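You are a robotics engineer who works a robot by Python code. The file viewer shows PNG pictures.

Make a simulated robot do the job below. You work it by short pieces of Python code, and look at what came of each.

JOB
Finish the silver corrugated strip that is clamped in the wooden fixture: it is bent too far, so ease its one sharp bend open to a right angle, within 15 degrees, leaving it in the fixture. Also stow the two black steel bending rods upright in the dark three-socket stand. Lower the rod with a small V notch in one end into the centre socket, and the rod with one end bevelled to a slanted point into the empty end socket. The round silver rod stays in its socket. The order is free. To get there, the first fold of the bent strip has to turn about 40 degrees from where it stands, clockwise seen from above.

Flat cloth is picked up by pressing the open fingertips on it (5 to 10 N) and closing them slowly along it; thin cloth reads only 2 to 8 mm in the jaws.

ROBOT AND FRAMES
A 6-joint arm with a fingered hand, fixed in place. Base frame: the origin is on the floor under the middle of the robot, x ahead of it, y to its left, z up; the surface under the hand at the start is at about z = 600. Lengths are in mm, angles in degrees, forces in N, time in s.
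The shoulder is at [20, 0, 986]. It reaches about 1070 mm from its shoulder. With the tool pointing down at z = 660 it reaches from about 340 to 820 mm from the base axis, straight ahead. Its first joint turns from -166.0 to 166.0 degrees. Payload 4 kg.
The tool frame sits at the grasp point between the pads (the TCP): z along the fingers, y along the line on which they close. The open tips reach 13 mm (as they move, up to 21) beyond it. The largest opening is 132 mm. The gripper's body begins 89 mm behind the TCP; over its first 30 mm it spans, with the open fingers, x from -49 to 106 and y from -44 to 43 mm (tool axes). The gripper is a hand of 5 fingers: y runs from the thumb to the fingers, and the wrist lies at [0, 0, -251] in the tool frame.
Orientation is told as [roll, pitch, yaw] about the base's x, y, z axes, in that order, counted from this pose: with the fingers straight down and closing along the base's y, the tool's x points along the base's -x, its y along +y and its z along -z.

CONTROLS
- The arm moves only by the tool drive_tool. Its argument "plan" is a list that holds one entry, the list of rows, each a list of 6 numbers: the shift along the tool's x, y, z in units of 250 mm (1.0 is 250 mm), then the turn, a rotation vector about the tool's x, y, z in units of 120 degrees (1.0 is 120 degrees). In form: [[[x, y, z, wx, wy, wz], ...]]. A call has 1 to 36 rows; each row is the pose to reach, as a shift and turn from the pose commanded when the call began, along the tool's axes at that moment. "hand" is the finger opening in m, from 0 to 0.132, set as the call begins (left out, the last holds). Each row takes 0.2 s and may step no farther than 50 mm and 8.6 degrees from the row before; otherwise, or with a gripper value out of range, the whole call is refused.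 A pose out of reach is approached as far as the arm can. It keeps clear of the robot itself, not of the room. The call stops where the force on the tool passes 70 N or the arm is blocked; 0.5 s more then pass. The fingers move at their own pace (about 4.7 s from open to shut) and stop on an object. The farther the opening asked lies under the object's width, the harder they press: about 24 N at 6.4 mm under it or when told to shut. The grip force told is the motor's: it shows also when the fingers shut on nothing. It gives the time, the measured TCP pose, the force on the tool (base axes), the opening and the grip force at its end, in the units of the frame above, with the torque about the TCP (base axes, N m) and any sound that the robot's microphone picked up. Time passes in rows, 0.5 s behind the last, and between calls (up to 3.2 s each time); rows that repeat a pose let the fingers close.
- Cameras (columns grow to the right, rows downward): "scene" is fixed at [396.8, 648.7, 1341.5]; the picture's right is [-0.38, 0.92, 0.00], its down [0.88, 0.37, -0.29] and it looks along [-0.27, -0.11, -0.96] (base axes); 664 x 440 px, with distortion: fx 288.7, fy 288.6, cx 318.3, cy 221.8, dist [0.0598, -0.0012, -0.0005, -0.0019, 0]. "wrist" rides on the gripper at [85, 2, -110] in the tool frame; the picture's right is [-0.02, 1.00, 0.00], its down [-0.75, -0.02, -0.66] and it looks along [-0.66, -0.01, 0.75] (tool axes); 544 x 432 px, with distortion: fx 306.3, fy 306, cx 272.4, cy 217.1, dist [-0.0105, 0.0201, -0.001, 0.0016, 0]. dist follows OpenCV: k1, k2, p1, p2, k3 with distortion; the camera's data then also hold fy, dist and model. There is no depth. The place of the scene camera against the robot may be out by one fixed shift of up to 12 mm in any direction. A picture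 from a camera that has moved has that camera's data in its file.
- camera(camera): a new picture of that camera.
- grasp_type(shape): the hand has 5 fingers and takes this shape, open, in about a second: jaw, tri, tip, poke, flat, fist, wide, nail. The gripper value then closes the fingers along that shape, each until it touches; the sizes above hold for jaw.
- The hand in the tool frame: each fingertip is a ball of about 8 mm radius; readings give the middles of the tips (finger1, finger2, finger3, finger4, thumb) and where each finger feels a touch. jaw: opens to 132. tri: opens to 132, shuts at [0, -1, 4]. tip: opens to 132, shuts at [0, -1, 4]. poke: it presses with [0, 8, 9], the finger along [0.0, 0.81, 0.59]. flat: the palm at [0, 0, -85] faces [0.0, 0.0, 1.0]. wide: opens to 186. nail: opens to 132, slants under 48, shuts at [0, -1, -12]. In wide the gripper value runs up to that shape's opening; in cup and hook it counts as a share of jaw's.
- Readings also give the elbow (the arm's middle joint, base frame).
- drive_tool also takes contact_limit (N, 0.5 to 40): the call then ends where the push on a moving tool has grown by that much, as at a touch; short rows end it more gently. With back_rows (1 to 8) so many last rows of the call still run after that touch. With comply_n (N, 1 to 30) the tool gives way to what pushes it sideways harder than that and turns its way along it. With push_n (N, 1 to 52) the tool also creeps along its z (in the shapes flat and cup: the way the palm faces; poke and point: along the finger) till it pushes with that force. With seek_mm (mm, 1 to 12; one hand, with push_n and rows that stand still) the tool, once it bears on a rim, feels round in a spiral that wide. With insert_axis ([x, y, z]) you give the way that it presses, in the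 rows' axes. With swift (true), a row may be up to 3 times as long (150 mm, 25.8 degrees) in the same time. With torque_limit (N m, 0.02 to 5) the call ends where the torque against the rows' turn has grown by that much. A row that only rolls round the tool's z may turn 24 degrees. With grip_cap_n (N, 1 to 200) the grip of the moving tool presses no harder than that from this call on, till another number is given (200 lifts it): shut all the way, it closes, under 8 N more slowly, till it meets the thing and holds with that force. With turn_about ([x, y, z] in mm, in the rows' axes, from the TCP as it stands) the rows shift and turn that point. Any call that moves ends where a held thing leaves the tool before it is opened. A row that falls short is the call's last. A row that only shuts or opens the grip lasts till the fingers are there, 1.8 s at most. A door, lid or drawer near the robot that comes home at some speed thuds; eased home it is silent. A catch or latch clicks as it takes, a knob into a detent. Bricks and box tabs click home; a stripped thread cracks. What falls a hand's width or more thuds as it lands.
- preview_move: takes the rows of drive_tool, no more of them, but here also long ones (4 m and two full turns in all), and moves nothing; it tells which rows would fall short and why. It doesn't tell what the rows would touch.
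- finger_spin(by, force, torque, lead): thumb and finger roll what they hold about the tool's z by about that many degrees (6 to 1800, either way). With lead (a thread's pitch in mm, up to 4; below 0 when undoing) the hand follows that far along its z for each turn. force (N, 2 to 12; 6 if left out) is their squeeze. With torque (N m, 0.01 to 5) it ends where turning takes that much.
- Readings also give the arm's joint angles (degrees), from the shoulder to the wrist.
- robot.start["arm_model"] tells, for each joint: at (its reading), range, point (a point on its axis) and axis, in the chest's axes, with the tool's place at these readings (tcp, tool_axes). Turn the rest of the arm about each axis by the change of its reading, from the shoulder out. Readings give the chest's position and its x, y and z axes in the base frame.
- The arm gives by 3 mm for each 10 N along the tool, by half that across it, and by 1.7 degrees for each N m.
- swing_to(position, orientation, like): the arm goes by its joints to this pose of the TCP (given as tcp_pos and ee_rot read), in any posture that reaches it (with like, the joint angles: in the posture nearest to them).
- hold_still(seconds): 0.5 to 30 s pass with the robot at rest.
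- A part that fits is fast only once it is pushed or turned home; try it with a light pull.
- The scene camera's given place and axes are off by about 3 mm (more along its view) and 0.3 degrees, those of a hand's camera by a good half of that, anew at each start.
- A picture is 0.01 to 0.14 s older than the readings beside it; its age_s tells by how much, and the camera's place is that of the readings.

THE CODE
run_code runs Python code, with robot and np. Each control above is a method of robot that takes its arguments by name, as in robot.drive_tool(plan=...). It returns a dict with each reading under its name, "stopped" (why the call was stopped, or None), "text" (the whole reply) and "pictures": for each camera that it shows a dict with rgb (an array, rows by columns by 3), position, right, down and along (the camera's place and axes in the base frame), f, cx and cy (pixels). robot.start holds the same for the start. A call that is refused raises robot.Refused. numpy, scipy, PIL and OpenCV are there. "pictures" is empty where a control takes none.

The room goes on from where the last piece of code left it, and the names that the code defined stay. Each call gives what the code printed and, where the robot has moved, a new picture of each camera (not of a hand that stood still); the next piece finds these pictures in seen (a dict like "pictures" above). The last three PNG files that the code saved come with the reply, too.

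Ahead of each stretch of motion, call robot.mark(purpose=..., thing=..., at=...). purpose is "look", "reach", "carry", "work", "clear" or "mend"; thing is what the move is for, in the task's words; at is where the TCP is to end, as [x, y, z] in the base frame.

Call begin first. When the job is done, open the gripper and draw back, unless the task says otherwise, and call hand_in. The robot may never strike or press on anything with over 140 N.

Request:
begin()

```text
The code runs in /workdir/runs/start0.
time_s: 0.0
tcp_pos: [207.2, 526.0, 961.2]
ee_rot: [-0.1, 0.0, 0.0]
force: [0.2, -1.2, -0.2]
ft_torque: [-0.03, 0.02, -0.01]
opening: 131.8
gripper_force: 0.0
shape: jaw
fingertips: [[34.9, 74.0, 5.5], [12.4, 74.7, 4.8], [-12.1, 74.5, 4.7], [-35.8, 73.4, 5.0], [0.8, -76.0, 3.1]]
joint angles: [-70.4, 26.4, 0.0, 97.1, -0.1, 56.5, -19.5]
elbow: [101.5, 223.5, 1379.7]
chest position: [-0.3, -0.1, 986.3]
chest axes: [[1.0, 0.0, 0.0], [0.0, 1.0, 0.0], [0.0, 0.0, 1.0]]
at 0 s; pictures: scene, wrist
```

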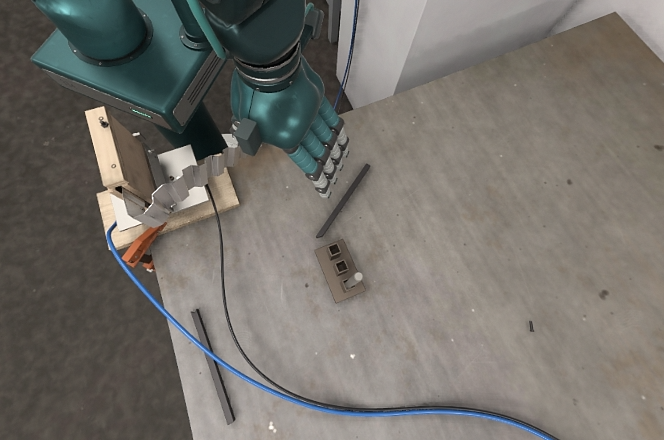

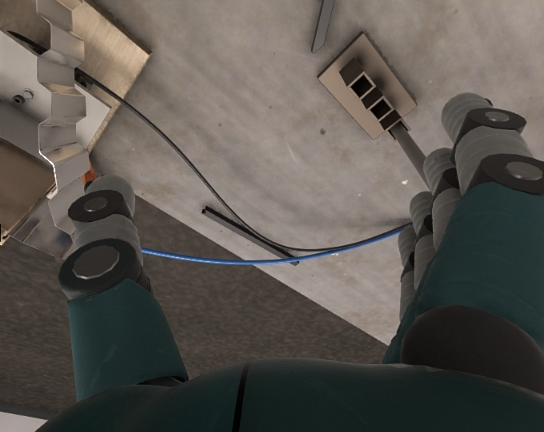

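```python
import numpy as np, cv2
from PIL import Image
s=robot.start
for k,v in s.items():
    if k not in('pictures',): print(k, v)
for k,p in s['pictures'].items():
    print(k,{a:b for a,b in p.items() if a!='rgb'})
def crop(p,x0,y0,x1,y1,sc,name,grid=20):
    im=p['rgb'] if isinstance(p,dict) else p
    im=np.ascontiguousarray(im[y0:y1,x0:x1])
    im=cv2.resize(im,None,fx=sc,fy=sc,interpolation=cv2.INTER_CUBIC)
    if grid:
        for x in range((x0//grid+1)*grid,x1,grid):
            X=int((x-x0+0.5)*sc); cv2.line(im,(X,0),(X,8),(255,255,0),1); cv2.putText(im,str(x),(X-12,20),0,0.4,(255,255,0),1)
        for y in range((y0//grid+1)*grid,y1,grid):
            Y=int((y-y0+0.5)*sc); cv2.line(im,(0,Y),(8,Y),(255,255,0),1); cv2.putText(im,str(y),(10,Y+4),0,0.4,(255,255,0),1)
    Image.fromarray(im).save(name)
    return im
P0=s['pictures']
crop(P0['scene'],70,90,270,280,5,'a.png')
crop(P0['scene'],290,150,400,320,6,'b.png')
crop(P0['wrist'],0,0,180,280,4,'c.png')
```

```text
stopped None
text time_s: 0.0
tcp_pos: [207.2, 526.0, 961.2]
ee_rot: [-0.1, 0.0, 0.0]
force: [0.2, -1.2, -0.2]
ft_torque: [-0.03, 0.02, -0.01]
opening: 131.8
gripper_force: 0.0
shape: jaw
fingertips: [[34.9, 74.0, 5.5], [12.4, 74.7, 4.8], [-12.1, 74.5, 4.7], [-35.8, 73.4, 5.0], [0.8, -76.0, 3.1]]
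joint angles: [-70.4, 26.4, 0.0, 97.1, -0.1, 56.5, -19.5]
elbow: [101.5, 223.5, 1379.7]
chest position: [-0.3, -0.1, 986.3]
chest axes: [[1.0, 0.0, 0.0], [0.0, 1.0, 0.0], [0.0, 0.0, 1.0]]
time_s 0.0
tcp_pos [207.2, 526.0, 961.2]
ee_rot [-0.1, 0.0, 0.0]
force [0.2, -1.2, -0.2]
ft_torque [-0.03, 0.02, -0.01]
opening 131.8
gripper_force 0.0
shape jaw
fingertips [[34.9, 74.0, 5.5], [12.4, 74.7, 4.8], [-12.1, 74.5, 4.7], [-35.8, 73.4, 5.0], [0.8, -76.0, 3.1]]
joint angles [-70.4, 26.4, 0.0, 97.1, -0.1, 56.5, -19.5]
elbow [101.5, 223.5, 1379.7]
chest position [-0.3, -0.1, 986.3]
chest axes [[1.0, 0.0, 0.0], [0.0, 1.0, 0.0], [0.0, 0.0, 1.0]]
arm_model {'at': [-70.41, 26.37, 0.0, 97.12, -0.06, 56.51, -19.53], 'range': [[-164.0, 164.0], [-84.0, 118.0], [0.0, 0.0], [2.0, 147.0], [-84.0, 84.0], [-115.0, 115.0], [-172.0, 172.0]], 'point': [[20.0, 0.0, -176.1], [20.0, 0.0, 0.0], [40.3, 57.1, 122.2], [99.8, 224.3, 389.5], [183.7, 460.0, 272.4], [207.1, 526.1, 226.0], [207.1, 526.1, 156.0]], 'axis': [[0.0, 0.0, -1.0], [-0.9421, 0.3353, 0.0], [0.0, 0.0, 0.0], [-0.9421, 0.3353, 0.0], [-0.185, -0.5199, -0.834], [-0.9424, 0.3345, 0.0005], [-0.0005, 0.0001, -1.0]], 'slides': [False, False, False, False, False, False, False], 'tcp': [207.0, 526.1, -25.4], 'tool_axes': [[-1.0, 0.0002, 0.0005], [0.0002, 1.0, 0.0001], [-0.0005, 0.0001, -1.0]]}
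scene {'position': array([ 396.8,  648.7, 1341.5]), 'right': array([-0.3847,  0.9231,  0.    ]), 'down': array([ 0.8839,  0.3684, -0.2881]), 'along': array([-0.2659, -0.1108, -0.9576]), 'f': 288.7, 'cx': 318.3, 'cy': 221.8, 'fy': 288.6, 'dist': array([ 0.0598, -0.0012, -0.0005, -0.0019,  0.    ]), 'model': 'radial', 'age_s': 0.047}
wrist {'position': array([ 122.3,  527.8, 1068.2]), 'right': array([0.0191, 0.9998, 0.0012]), 'down': array([ 0.7521, -0.0151,  0.6589]), 'along': array([ 0.6588, -0.0117, -0.7522]), 'f': 306.3, 'cx': 272.4, 'cy': 217.1, 'fy': 306.0, 'dist': array([-0.0105,  0.0201, -0.001 ,  0.0016,  0.    ]), 'model': 'radial', 'age_s': 0.024}
at 0 s; pictures: a.png, b.png, c.png
```

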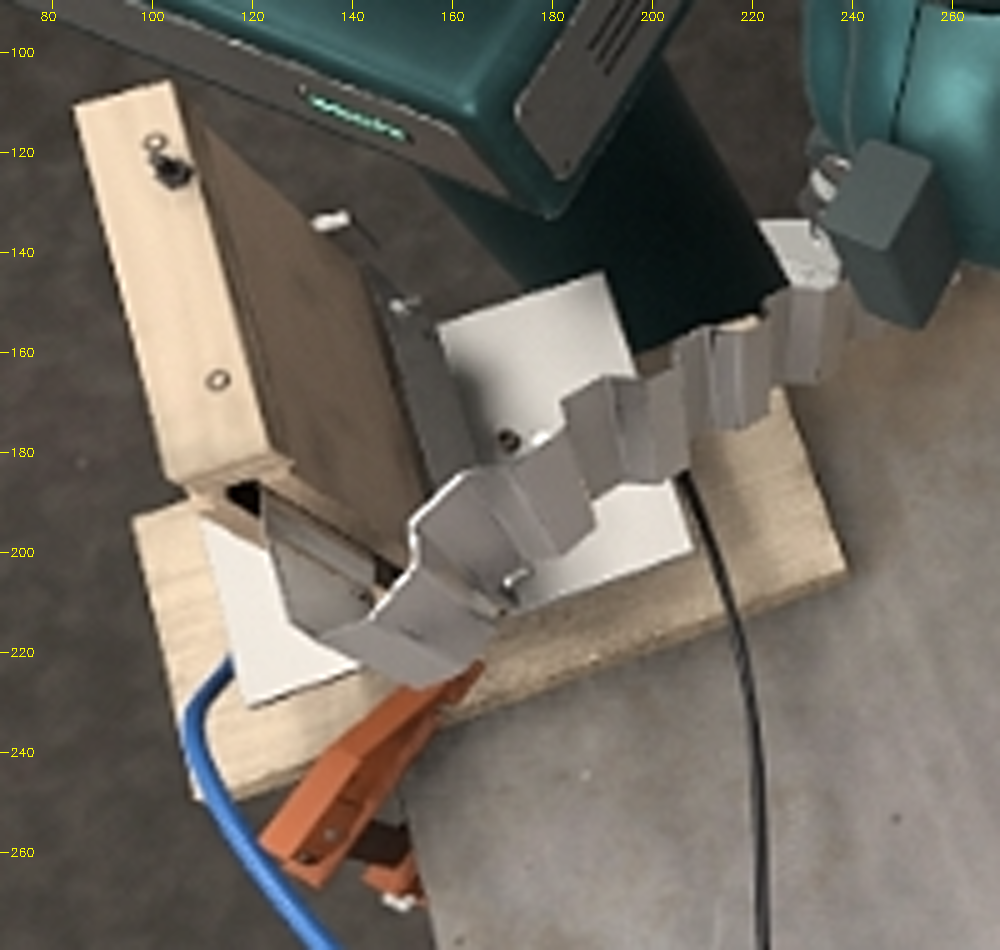

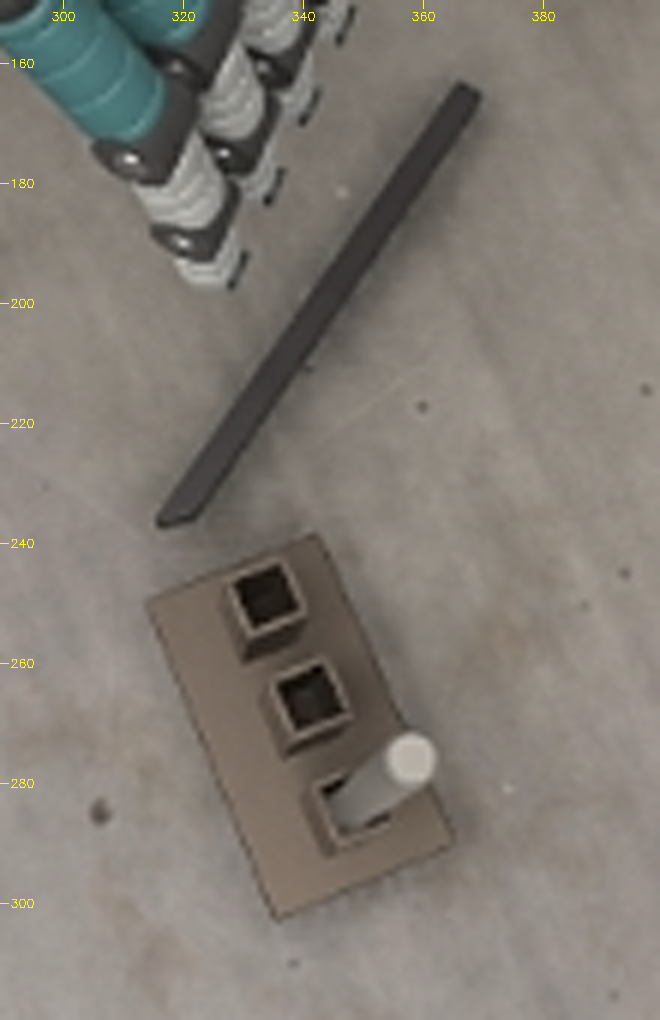

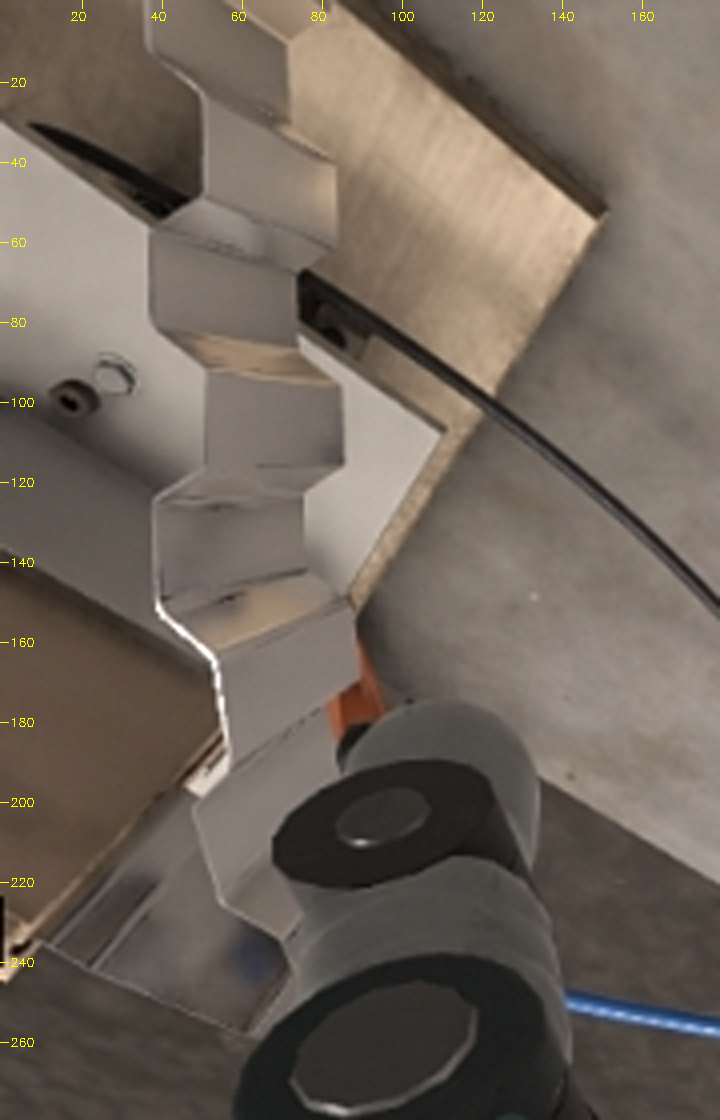

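```python
from scipy.spatial.transform import Rotation as Rot
def Kd(p): return np.array([[p['f'],0,p['cx']],[0,p.get('fy',p['f']),p['cy']],[0,0,1]]), np.array(p['dist'],float)
def Rc(p): return np.array([p['right'],p['down'],p['along']])
def ray(p,uv):
    K,d=Kd(p); n=cv2.undistortPoints(np.array([[uv]],float),K,d)[0,0]
    v=Rc(p).T@np.array([n[0],n[1],1]); return np.array(p['position'],float),v/np.linalg.norm(v)
def onz(p,uv,z):
    o,v=ray(p,uv); return o+v*(z-o[2])/v[2]
def proj(p,X):
    X=np.atleast_2d(np.array(X,float)); K,d=Kd(p)
    c=(X-p['position'])@Rc(p).T
    return cv2.projectPoints(c,np.zeros(3),np.zeros(3),K,d)[0].reshape(-1,2)
def tri(*obs):
    A=np.zeros((3,3));b=np.zeros(3);rs=[]
    for p,uv in obs:
        o,v=ray(p,uv);M=np.eye(3)-np.outer(v,v);A+=M;b+=M@o;rs.append((o,M))
    X=np.linalg.solve(A,b)
    return X.round(1),[round(float(np.linalg.norm(M@(X-o))),1) for o,M in rs]
np.set_printoptions(suppress=True,precision=2,linewidth=160)
crop(P0['scene'],170,295,260,435,7,'a.png',10)
crop(P0['wrist'],290,0,450,200,6,'b.png',10)
crop(P0['wrist'],190,190,320,280,8,'c.png',10)
```

```text
at 0 s; pictures: a.png, b.png, c.png
```

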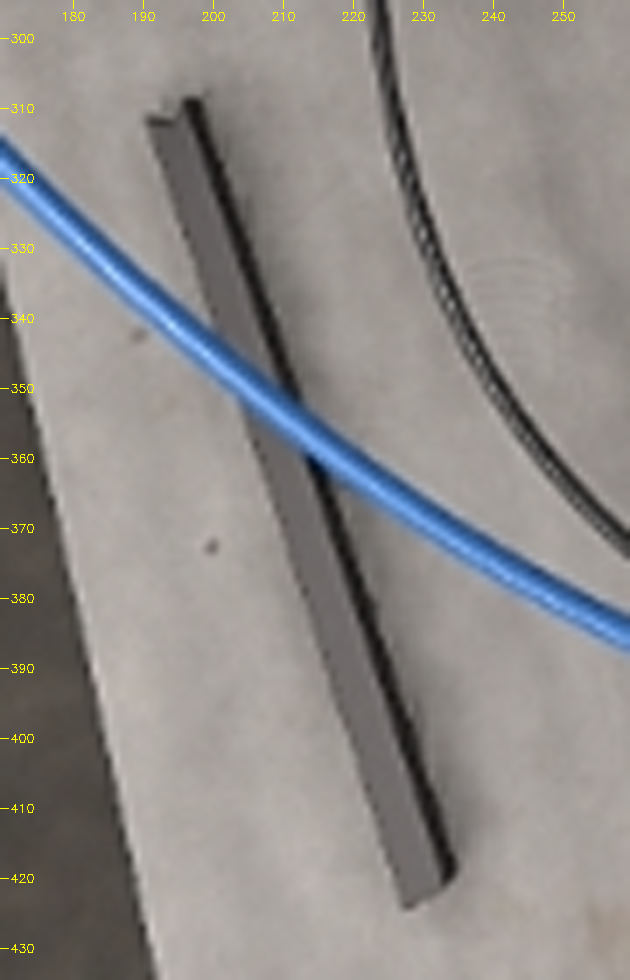

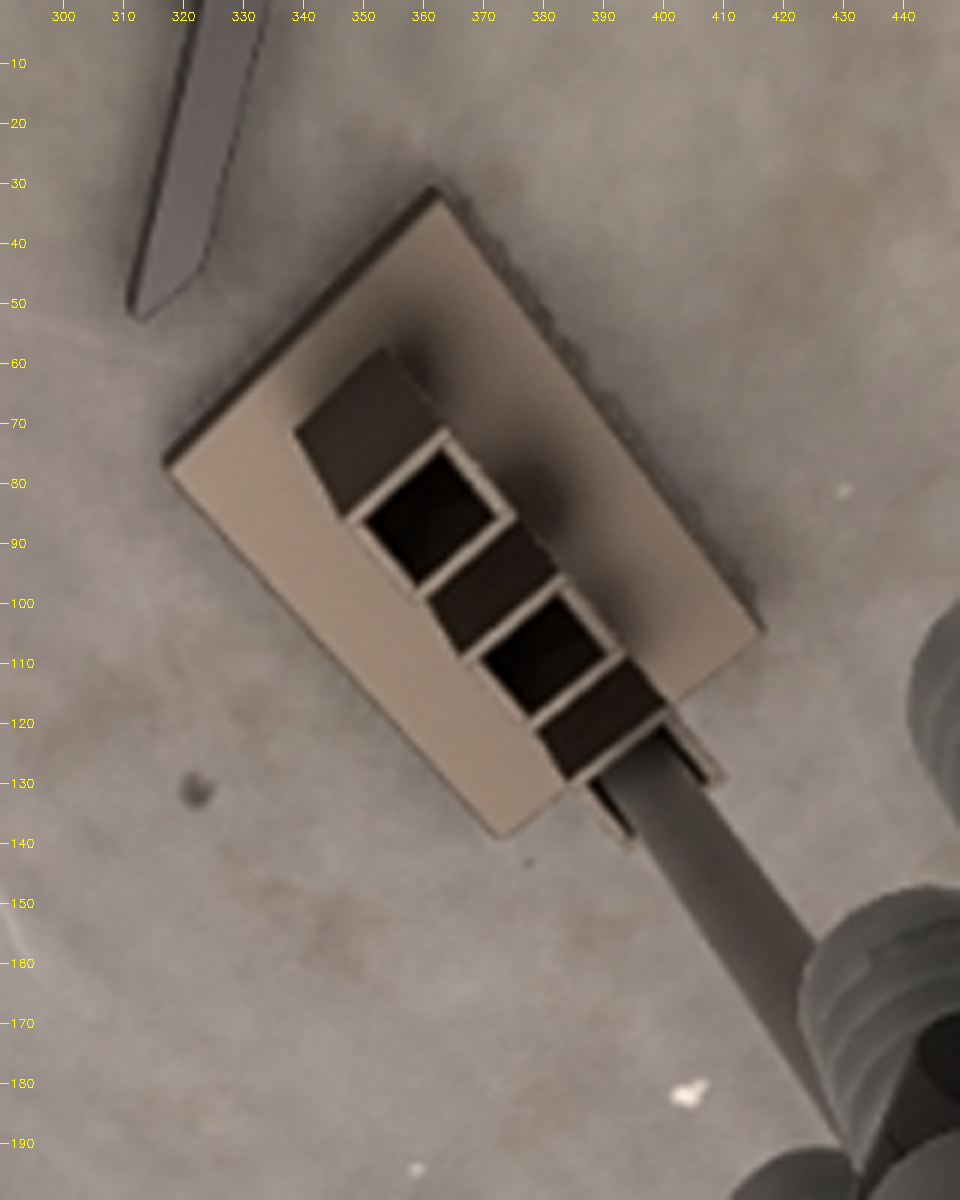

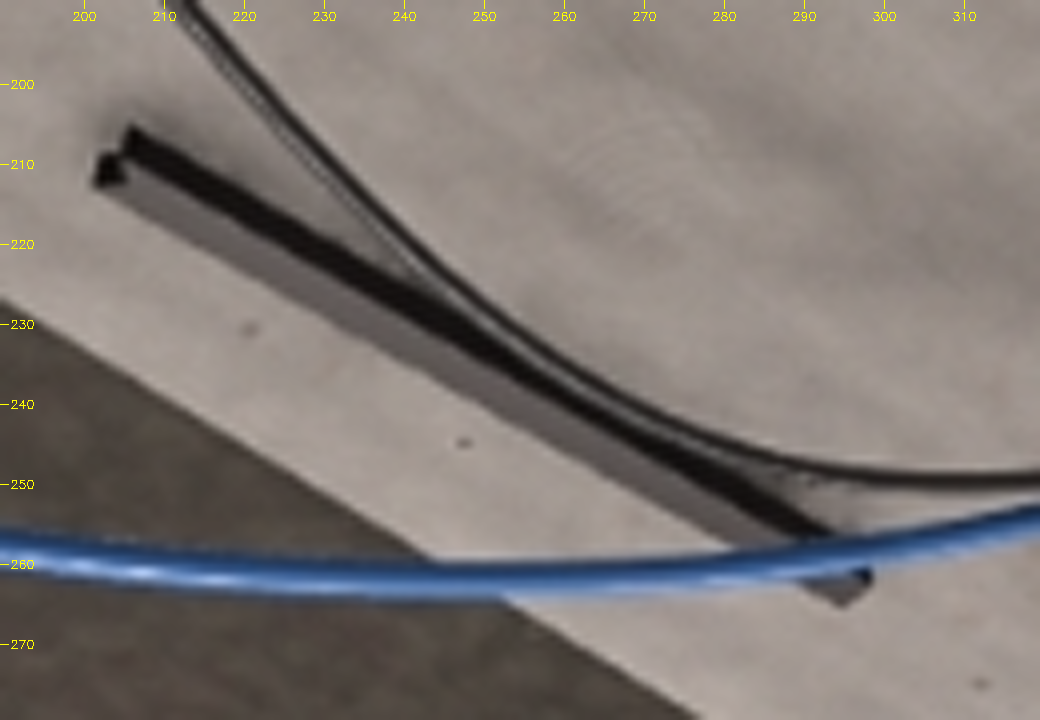

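```python
S,W=P0['scene'],P0['wrist']
pts={
'spot1':((306,284.8),(322,131)),
'spot2':((199.7,372.5),(247.5,244.7)),
'spot3':((189.3,342.5),(220.7,230.6)),
'white':((352.5,356),(404,181.6)),
'whitespot':((374,280.8),(430,81.2)),
'whitespot2':((186.6,244.5),(133,148.5)),
'plate c1':((313.8,249.7),(317,77.5)),
'plate c2':((342.3,238.3),(362.5,32.5)),
'plate c3':((365.2,290),(416.7,104.5)),
'plate c4':((335.8,302.3),(373,139)),
'sock1':((334,248.8),(361,85.5)),
'sock2':((341.2,265.7),(380.3,108.5)),
'bevel tip':((315.7,236.8),(313,53)),
'bevel sh':((322,236),(323.3,44.5)),
'notch a':((190.5,311.5),(202,213)),
'notch b':((195.8,308.8),(206.3,209)),
'notch end':((227.3,424.3),(294.7,265.3)),
'board corner':((238.7,203.7),(149,56)),
'white plate':((208,199.3),(110.5,107)),
'strip clamp':((122,186),(11,235)),
'strip 1':((133,217.5),(62,258.5)),
'strip 2':((144,213),(55,225)),
'strip 3':((153,202),(56.5,192)),
'strip 3b':((153,202),(53,164)),
'strip 4':((151.5,194.5),(53,164)),
'strip 4b':((151.5,194.5),(39,151)),
'strip 5':((162,184),(39,151)),
'strip 5b':((162,184),(38.5,124)),
'screw':((171.3,177.5),(17.5,99)),
}
for k,(a,b) in pts.items(): print(k,*tri((S,a),(W,b)))
```

```text
spot1 [353.  601.8 592.3] [4.7, 4.7]
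spot2 [624.9 456.6 590.8] [6.3, 6.3]
spot3 [579.6 401.9 590.8] [6.1, 6.1]
white [460.6 767.5 587.7] [3.9, 3.9]
whitespot [277.  756.  592.9] [3.5, 3.5]
whitespot2 [378.3 275.1 591.6] [6.0, 6.0]
plate c1 [264.5 585.7 604.7] [4.4, 4.4]
plate c2 [208.7 641.5 607.6] [3.1, 3.1]
plate c3 [308.  742.3 601.6] [3.7, 3.7]
plate c4 [363.7 686.1 602.6] [4.2, 4.2]
sock1 [255.6 633.9 669. ] [3.6, 3.6]
sock2 [285.9 664.4 668.6] [3.9, 3.9]
bevel tip [231.7 577.3 608.3] [4.4, 4.4]
bevel sh [222.5 591.1 604.6] [4.2, 4.2]
notch a [516.3 374.4 605.6] [6.3, 6.3]
notch b [506.1 384.  606.2] [7.1, 7.1]
notch end [683.8 564.2 603.3] [6.1, 6.1]
board corner [229.2 353.2 610.9] [4.8, 4.8]
white plate [266.6 317.1 692.4] [6.2, 6.2]
strip clamp [336.1 250.1 848.7] [7.5, 7.5]
strip 1 [377.1 287.3 842.6] [1.0, 1.0]
strip 2 [359.5 270.9 805.3] [1.4, 1.4]
strip 3 [332.4 264.1 779.5] [5.3, 5.3]
strip 3b [326.7 230.6 726.2] [8.1, 8.1]
strip 4 [316.5 239.6 746.1] [14.0, 14.0]
strip 4b [312.  214.2 718.6] [9.4, 9.4]
strip 5 [288.9 251.5 761.3] [9.0, 9.0]
strip 5b [280.  221.2 710.6] [13.5, 13.5]
screw [252.8 213.  697.6] [5.2, 5.2]
at 0 s; pictures: none, as the robot has not moved
```

```python
from scipy.optimize import least_squares
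good=['spot1','spot2','spot3','white','whitespot','whitespot2','plate c1','plate c2','plate c3','plate c4','sock1','sock2','bevel tip','bevel sh','notch a','notch end','board corner','white plate','screw']
def adj(p,d):
    q=dict(p); q['position']=np.array(p['position'])+d[:3]; R=Rot.from_rotvec(np.radians(d[3:6]))
    for k in('right','down','along'): q[k]=R.apply(p[k])
    return q
def tri_raw(*obs):
    A=np.zeros((3,3));b=np.zeros(3)
    for p,uv in obs:
        o,v=ray(p,uv);M=np.eye(3)-np.outer(v,v);A+=M;b+=M@o
    return np.linalg.solve(A,b)
def res(d):
    S2=adj(S,d[:6]);W2=adj(W,d[6:]);r=[]
    for i,k in enumerate(good):
        a,b=pts[k];X=tri_raw((S2,a),(W2,b))
        r+=list((proj(S2,X)[0]-a)/0.5)+list((proj(W2,X)[0]-b)/0.5)
        if i<6: r.append((X[2]-600)/4)
    return np.r_[r,d[:3]/7,d[3:6]/0.25,d[6:9]/1.8,d[9:]/0.15]
sol=least_squares(res,np.zeros(12)+1e-3,diff_step=None);print(sol.x,sol.cost)
S2=adj(S,sol.x[:6]);W2=adj(W,sol.x[6:])
for k,(a,b) in pts.items(): print(k,*tri((S2,a),(W2,b)))
crop(S,110,160,200,240,12,'a.png',10)
crop(S,170,120,260,200,12,'b.png',10)
crop(W,0,140,110,270,9,'c.png',10)
```

```text
[ -4.84   5.5  -11.45   0.05   0.12   0.17   0.32  -0.36   1.26   0.04  -0.06  -0.08] 5.7544738648785225
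spot1 [349.6 604.8 598.8] [0.1, 0.1]
spot2 [613.9 463.  601.1] [0.2, 0.2]
spot3 [569.8 409.5 600.7] [0.0, 0.0]
white [454.1 766.8 597.6] [0.4, 0.4]
whitespot [275.  756.7 598.7] [0.1, 0.1]
whitespot2 [373.4 285.1 600.6] [0.2, 0.2]
plate c1 [262.8 589.  608.6] [0.1, 0.1]
plate c2 [207.8 644.3 609.9] [0.5, 0.5]
plate c3 [305.5 743.  607.8] [0.1, 0.1]
plate c4 [360.1 687.6 609.7] [0.1, 0.1]
sock1 [254.2 636.7 671.9] [0.2, 0.2]
sock2 [284.1 666.6 672.6] [0.1, 0.1]
bevel tip [230.5 580.6 611. ] [0.2, 0.2]
bevel sh [221.4 594.3 607.1] [0.2, 0.2]
notch a [508.3 382.5 614.6] [0.2, 0.2]
notch b [498.4 391.7 615. ] [1.1, 1.1]
notch end [670.7 568.2 614.4] [0.1, 0.1]
board corner [227.8 360.4 617.1] [0.5, 0.5]
white plate [264.4 325.8 698.7] [0.7, 0.7]
strip clamp [331.5 261.7 852.9] [1.7, 1.7]
strip 1 [371.5 297.9 847. ] [4.7, 4.7]
strip 2 [354.4 282.1 810.9] [7.0, 7.0]
strip 3 [328.2 275.2 785.3] [0.5, 0.5]
strip 3b [322.7 242.2 733.1] [2.3, 2.3]
strip 4 [312.8 250.6 751.9] [8.0, 8.0]
strip 4b [308.3 226.3 725.6] [3.5, 3.5]
strip 5 [285.8 262.6 767.4] [3.3, 3.3]
strip 5b [277.2 232.7 717.3] [7.6, 7.6]
screw [250.6 225.7 705.9] [0.3, 0.3]
at 0 s; pictures: a.png, b.png, c.png
```

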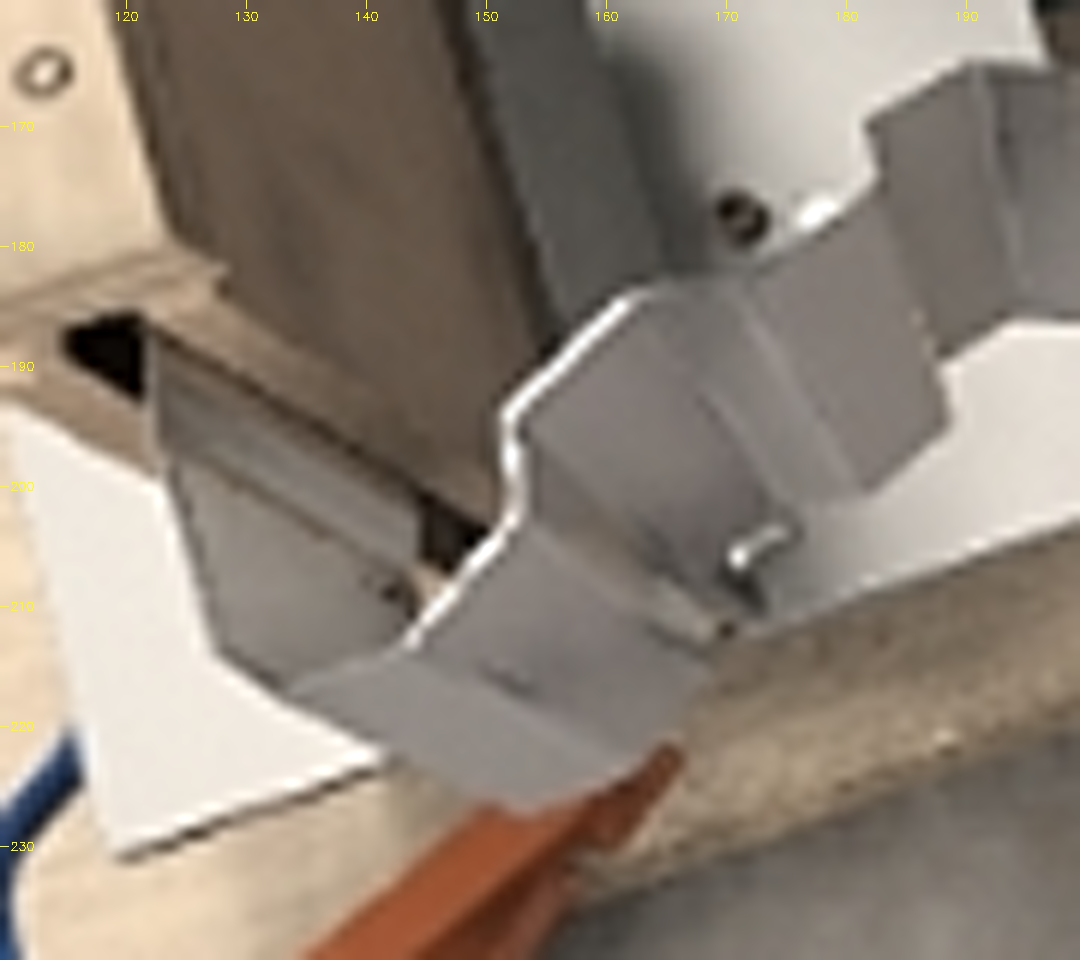

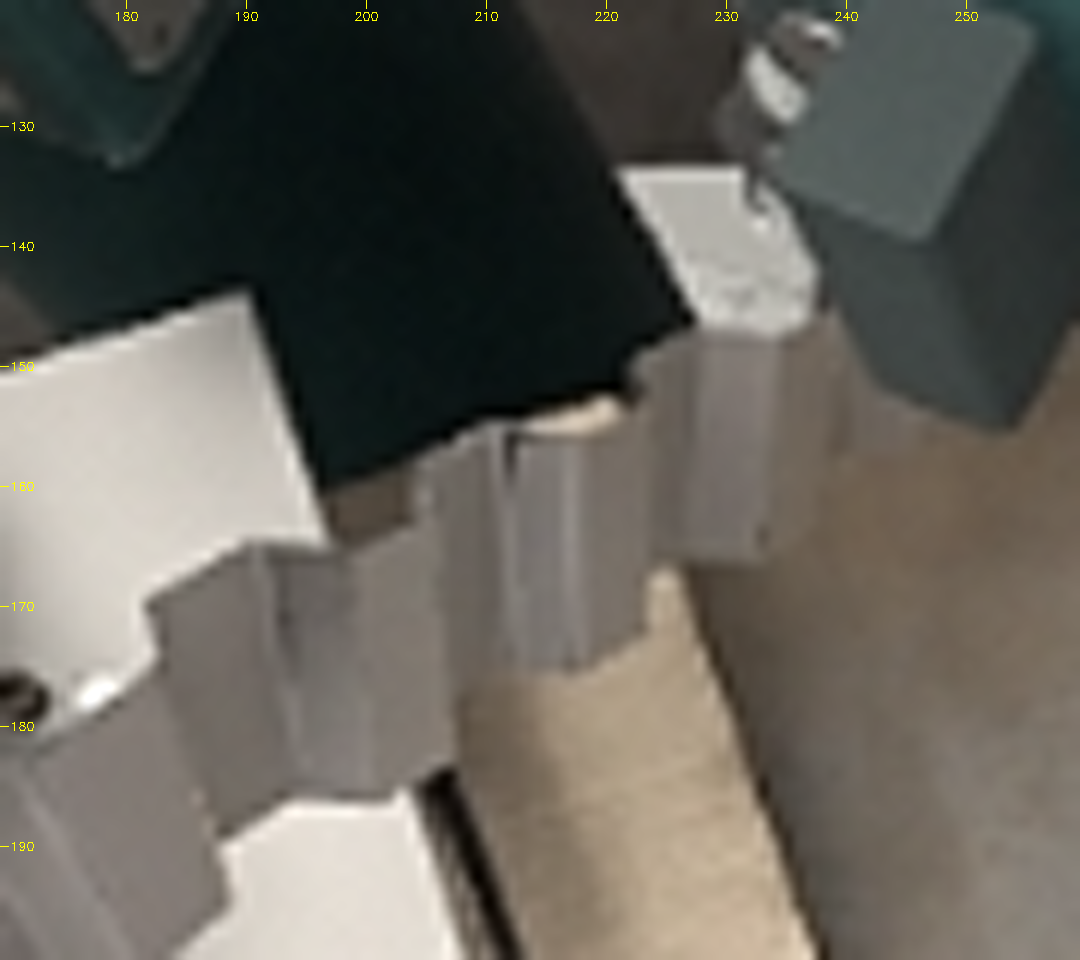

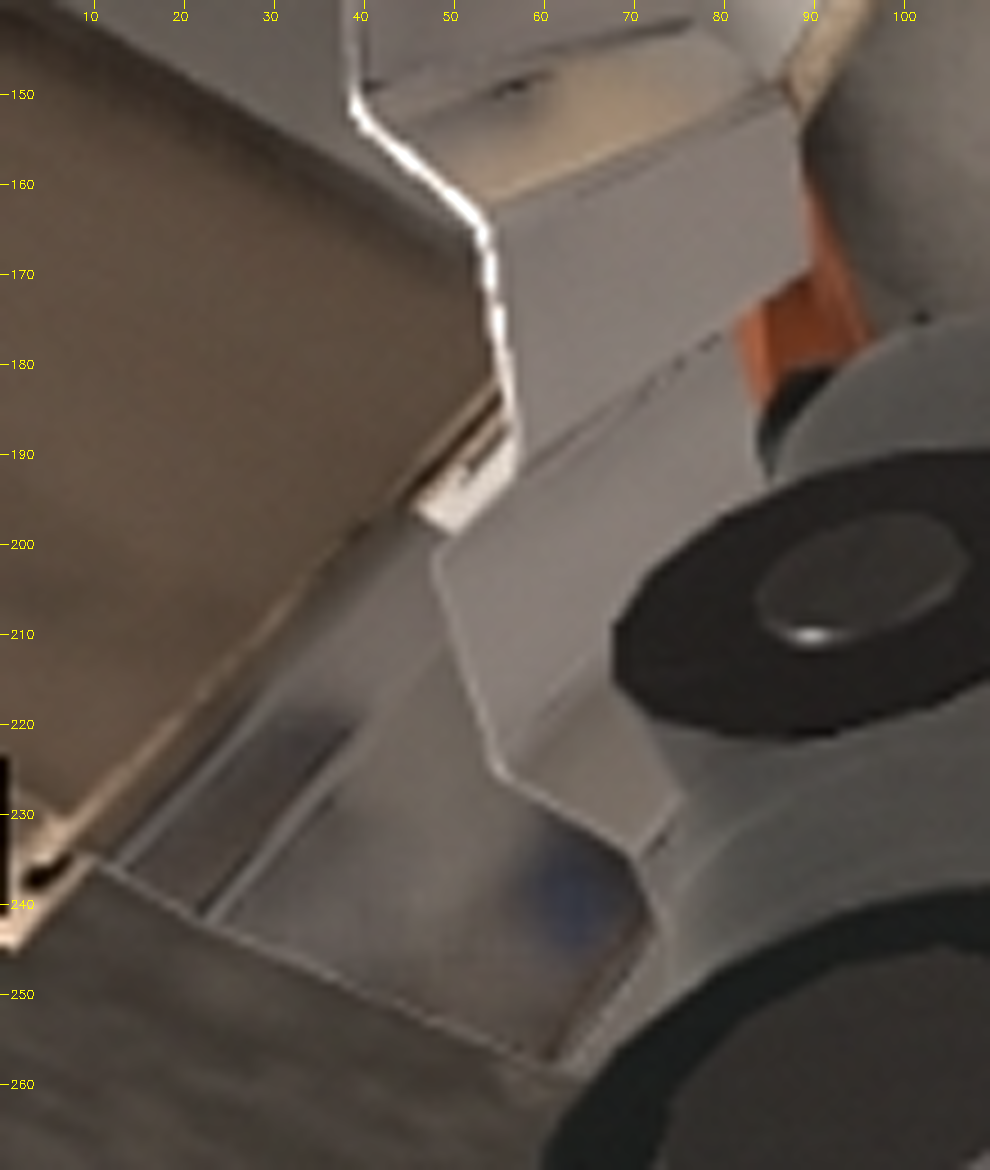

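```python
def ortho(p,z,x0,x1,y0,y1,sc=3,grid=20):
    # image: right = +x, up = +y
    xs=np.arange(x0,x1,1/sc);ys=np.arange(y1,y0,-1/sc)
    X,Y=np.meshgrid(xs,ys);uv=proj(p,np.c_[X.ravel(),Y.ravel(),np.full(X.size,z)]).astype(np.float32)
    im=cv2.remap(np.ascontiguousarray(p['rgb']),uv[:,0].reshape(X.shape),uv[:,1].reshape(X.shape),cv2.INTER_CUBIC)
    for x in range((int(x0)//grid+1)*grid,int(x1),grid):
        U=int((x-x0)*sc);cv2.line(im,(U,0),(U,8),(255,255,0),1);cv2.putText(im,str(x),(U-12,20),0,0.4,(255,255,0),1)
        for y in range((int(y0)//grid+1)*grid,int(y1),grid):
            V=int((y1-y)*sc);cv2.circle(im,(U,V),1,(255,255,0),-1)
    for y in range((int(y0)//grid+1)*grid,int(y1),grid):
        V=int((y1-y)*sc);cv2.putText(im,str(y),(2,V+4),0,0.4,(255,255,0),1)
    return im
def save(im,n): Image.fromarray(im).save(n)
save(np.vstack([ortho(S2,850,120,440,200,380),ortho(W2,850,120,440,200,380)]),'a.png')
sp=[(121.8,186.5),(122.7,196.5),(127.5,214),(133.5,217),(143.5,213.3),(152.5,203),(151.8,193.8),(162,184.3),(170.5,182.3),(182.5,174.5),(181.5,169.7),(190.5,164.5),(198.5,165.5),(204,163),(204,158),(210,154.7),(217,155.5),(222,154),(222.5,149.5),(227,146.5),(234,147.5)]
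wp=[(10,235),(23,242),(62,258.5),(73.5,243),(70,235),(55,225),(48,202),(57.2,191.5),(53.3,164),(39,151.5),(38.5,124),(51,116.5),(51,92),(37.5,80),(37,56.5),(50,49),(50,22.5),(36.5,11)]
for z in (850,):
    print('S');[print(u,onz(S2,u,z)) for u in sp]
    print('W');[print(u,onz(W2,u,z)) for u in wp]
```

```text
S
(121.8, 186.5) [331.51 257.39 850.  ]
(122.7, 196.5) [346.86 269.17 850.  ]
(127.5, 214) [370.96 294.13 850.  ]
(133.5, 217) [371.75 306.04 850.  ]
(143.5, 213.3) [359.73 317.39 850.  ]
(152.5, 203) [337.78 320.93 850.  ]
(151.8, 193.8) [323.49 310.73 850.  ]
(162, 184.3) [301.08 317.06 850.  ]
(170.5, 182.3) [291.97 328.41 850.  ]
(182.5, 174.5) [270.48 339.72 850.  ]
(181.5, 169.7) [262.9  333.35 850.  ]
(190.5, 164.5) [247.49 342.69 850.  ]
(198.5, 165.5) [243.6  356.67 850.  ]
(204, 163) [235.27 363.2  850.  ]
(204, 158) [226.32 358.3  850.  ]
(210, 154.7) [216.04 364.95 850.  ]
(217, 155.5) [212.44 377.33 850.  ]
(222, 154) [206.09 384.19 850.  ]
(222.5, 149.5) [197.44 380.68 850.  ]
(227, 146.5) [188.58 385.32 850.  ]
(234, 147.5) [185.32 398.07 850.  ]
W
(10, 235) [333.65 259.89 850.  ]
(23, 242) [343.9  267.03 850.  ]
(62, 258.5) [370.19 294.44 850.  ]
(73.5, 243) [346.49 317.74 850.  ]
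(70, 235) [334.93 319.45 850.  ]
(55, 225) [321.04 311.16 850.  ]
(48, 202) [292.53 318.87 850.  ]
(57.2, 191.5) [280.9  333.03 850.  ]
(53.3, 164) [252.9  343.57 850.  ]
(39, 151.5) [241.26 337.95 850.  ]
(38.5, 124) [218.4  349.81 850.  ]
(51, 116.5) [212.77 362.04 850.  ]
(51, 92) [195.3  370.97 850.  ]
(37.5, 80) [187.33 365.92 850.  ]
(37, 56.5) [173.03 373.44 850.  ]
(50, 49) [168.79 384.01 850.  ]
(50, 22.5) [154.66 391.44 850.  ]
(36.5, 11) [149.01 386.54 850.  ]
at 0 s; pictures: a.png
```

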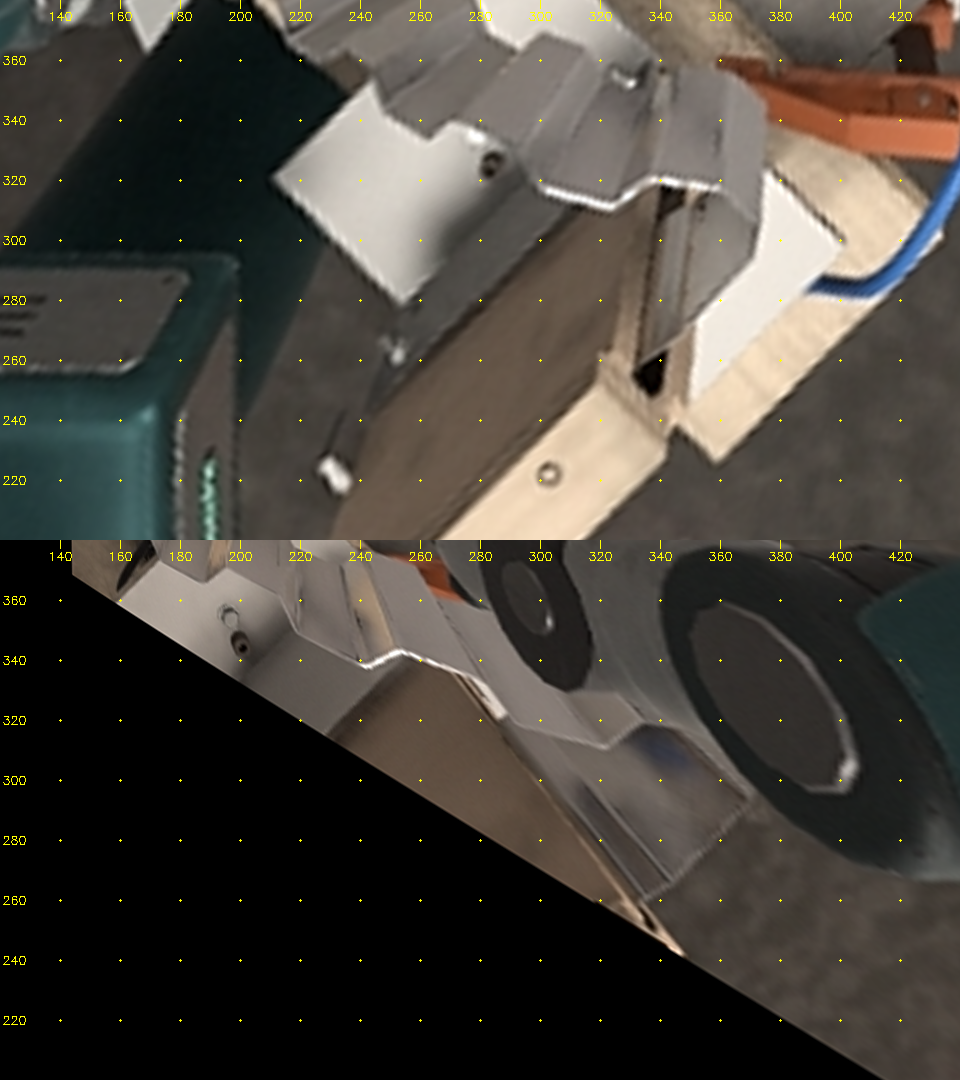

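```python
pairs=[(0,0),(1,1),(2,2)]+[(5+i,4+i) for i in range(14)]
for i,j in pairs: print(sp[i],wp[j],*tri((S2,sp[i]),(W2,wp[j])))
print('bottom')
for a,b in [((188.5,195),(86.5,149)),((187.5,189.5),(76,141.5)),((193.5,186.3),(75.5,122.5)),((200.5,186.3),(85,115.5)),((207.3,183.5),(84.5,95.5)),((212,174.5),(74,67.5)),((218,175),(83.5,61)),((223.5,172),(83,39.5)),((223.5,167),(72,32))]:
    print(a,b,*tri((S2,a),(W2,b)))
print('wood top'); 
for z in (860,870,880):
  print(z,[onz(S2,u,z) for u in [(84.5,110.7),(103.5,105.7),(124.5,180),(104,186.5)]])
crop(W,0,0,130,160,7,'c.png',10)
crop(W,0,0,544,432,2,'a.png',40)
crop(S,0,0,664,440,2,'b.png',40)
```

```text
(121.8, 186.5) (10, 235) [332.2 260.5 852. ] [1.2, 1.2]
(122.7, 196.5) (23, 242) [346.2 265.5 847.3] [1.2, 1.2]
(127.5, 214) (62, 258.5) [370.9 293.7 849.3] [0.0, 0.0]
(152.5, 203) (70, 235) [337.3 318.  847.3] [0.9, 0.9]
(151.8, 193.8) (55, 225) [323.1 309.  847.7] [0.1, 0.1]
(162, 184.3) (48, 202) [299.4 310.7 841.1] [0.2, 0.2]
(170.5, 182.3) (57.2, 191.5) [289.7 321.3 838. ] [0.9, 0.9]
(182.5, 174.5) (53.3, 164) [265.2 326.1 829.2] [0.0, 0.0]
(181.5, 169.7) (39, 151.5) [255.6 315.2 823.3] [0.2, 0.2]
(190.5, 164.5) (38.5, 124) [235.7 317.4 810.4] [0.3, 0.3]
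(198.5, 165.5) (51, 116.5) [230.3 330.  807.2] [0.1, 0.1]
(204, 163) (51, 92) [215.5 326.8 789. ] [0.5, 0.5]
(204, 158) (37.5, 80) [205.3 320.9 789. ] [0.1, 0.1]
(210, 154.7) (37, 56.5) [189.7 321.9 777.5] [0.5, 0.5]
(217, 155.5) (50, 49) [184.5 334.6 775.1] [0.4, 0.4]
(222, 154) (50, 22.5) [168.8 330.6 753.1] [0.7, 0.7]
(222.5, 149.5) (36.5, 11) [160.1 327.9 758.1] [0.3, 0.3]
bottom
(188.5, 195) (86.5, 149) [284.9 318.8 765.3] [0.0, 0.0]
(187.5, 189.5) (76, 141.5) [275.2 311.7 766.4] [0.2, 0.2]
(193.5, 186.3) (75.5, 122.5) [260.6 310.1 750.9] [0.3, 0.3]
(200.5, 186.3) (85, 115.5) [254.1 322.  748.1] [0.3, 0.3]
(207.3, 183.5) (84.5, 95.5) [238.4 322.1 732.3] [0.7, 0.7]
(212, 174.5) (74, 67.5) [212.6 317.4 723.8] [0.2, 0.2]
(218, 175) (83.5, 61) [207.4 328.4 720.6] [0.0, 0.0]
(223.5, 172) (83, 39.5) [190.8 328.1 705.2] [0.0, 0.0]
(223.5, 167) (72, 32) [182.4 326.4 715. ] [0.8, 0.8]
wood top
860 [array([230.58, 124.83, 860.  ]), array([207.77, 148.23, 860.  ]), array([320.69, 262.97, 860.  ]), array([344.17, 239.41, 860.  ])]
870 [array([234.01, 136.09, 870.  ]), array([211.69, 158.99, 870.  ]), array([322.2 , 271.29, 870.  ]), array([345.18, 248.23, 870.  ])]
880 [array([237.45, 147.35, 880.  ]), array([215.61, 169.76, 880.  ]), array([323.72, 279.61, 880.  ]), array([346.2 , 257.05, 880.  ])]
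at 0 s; pictures: c.png, a.png, b.png
```

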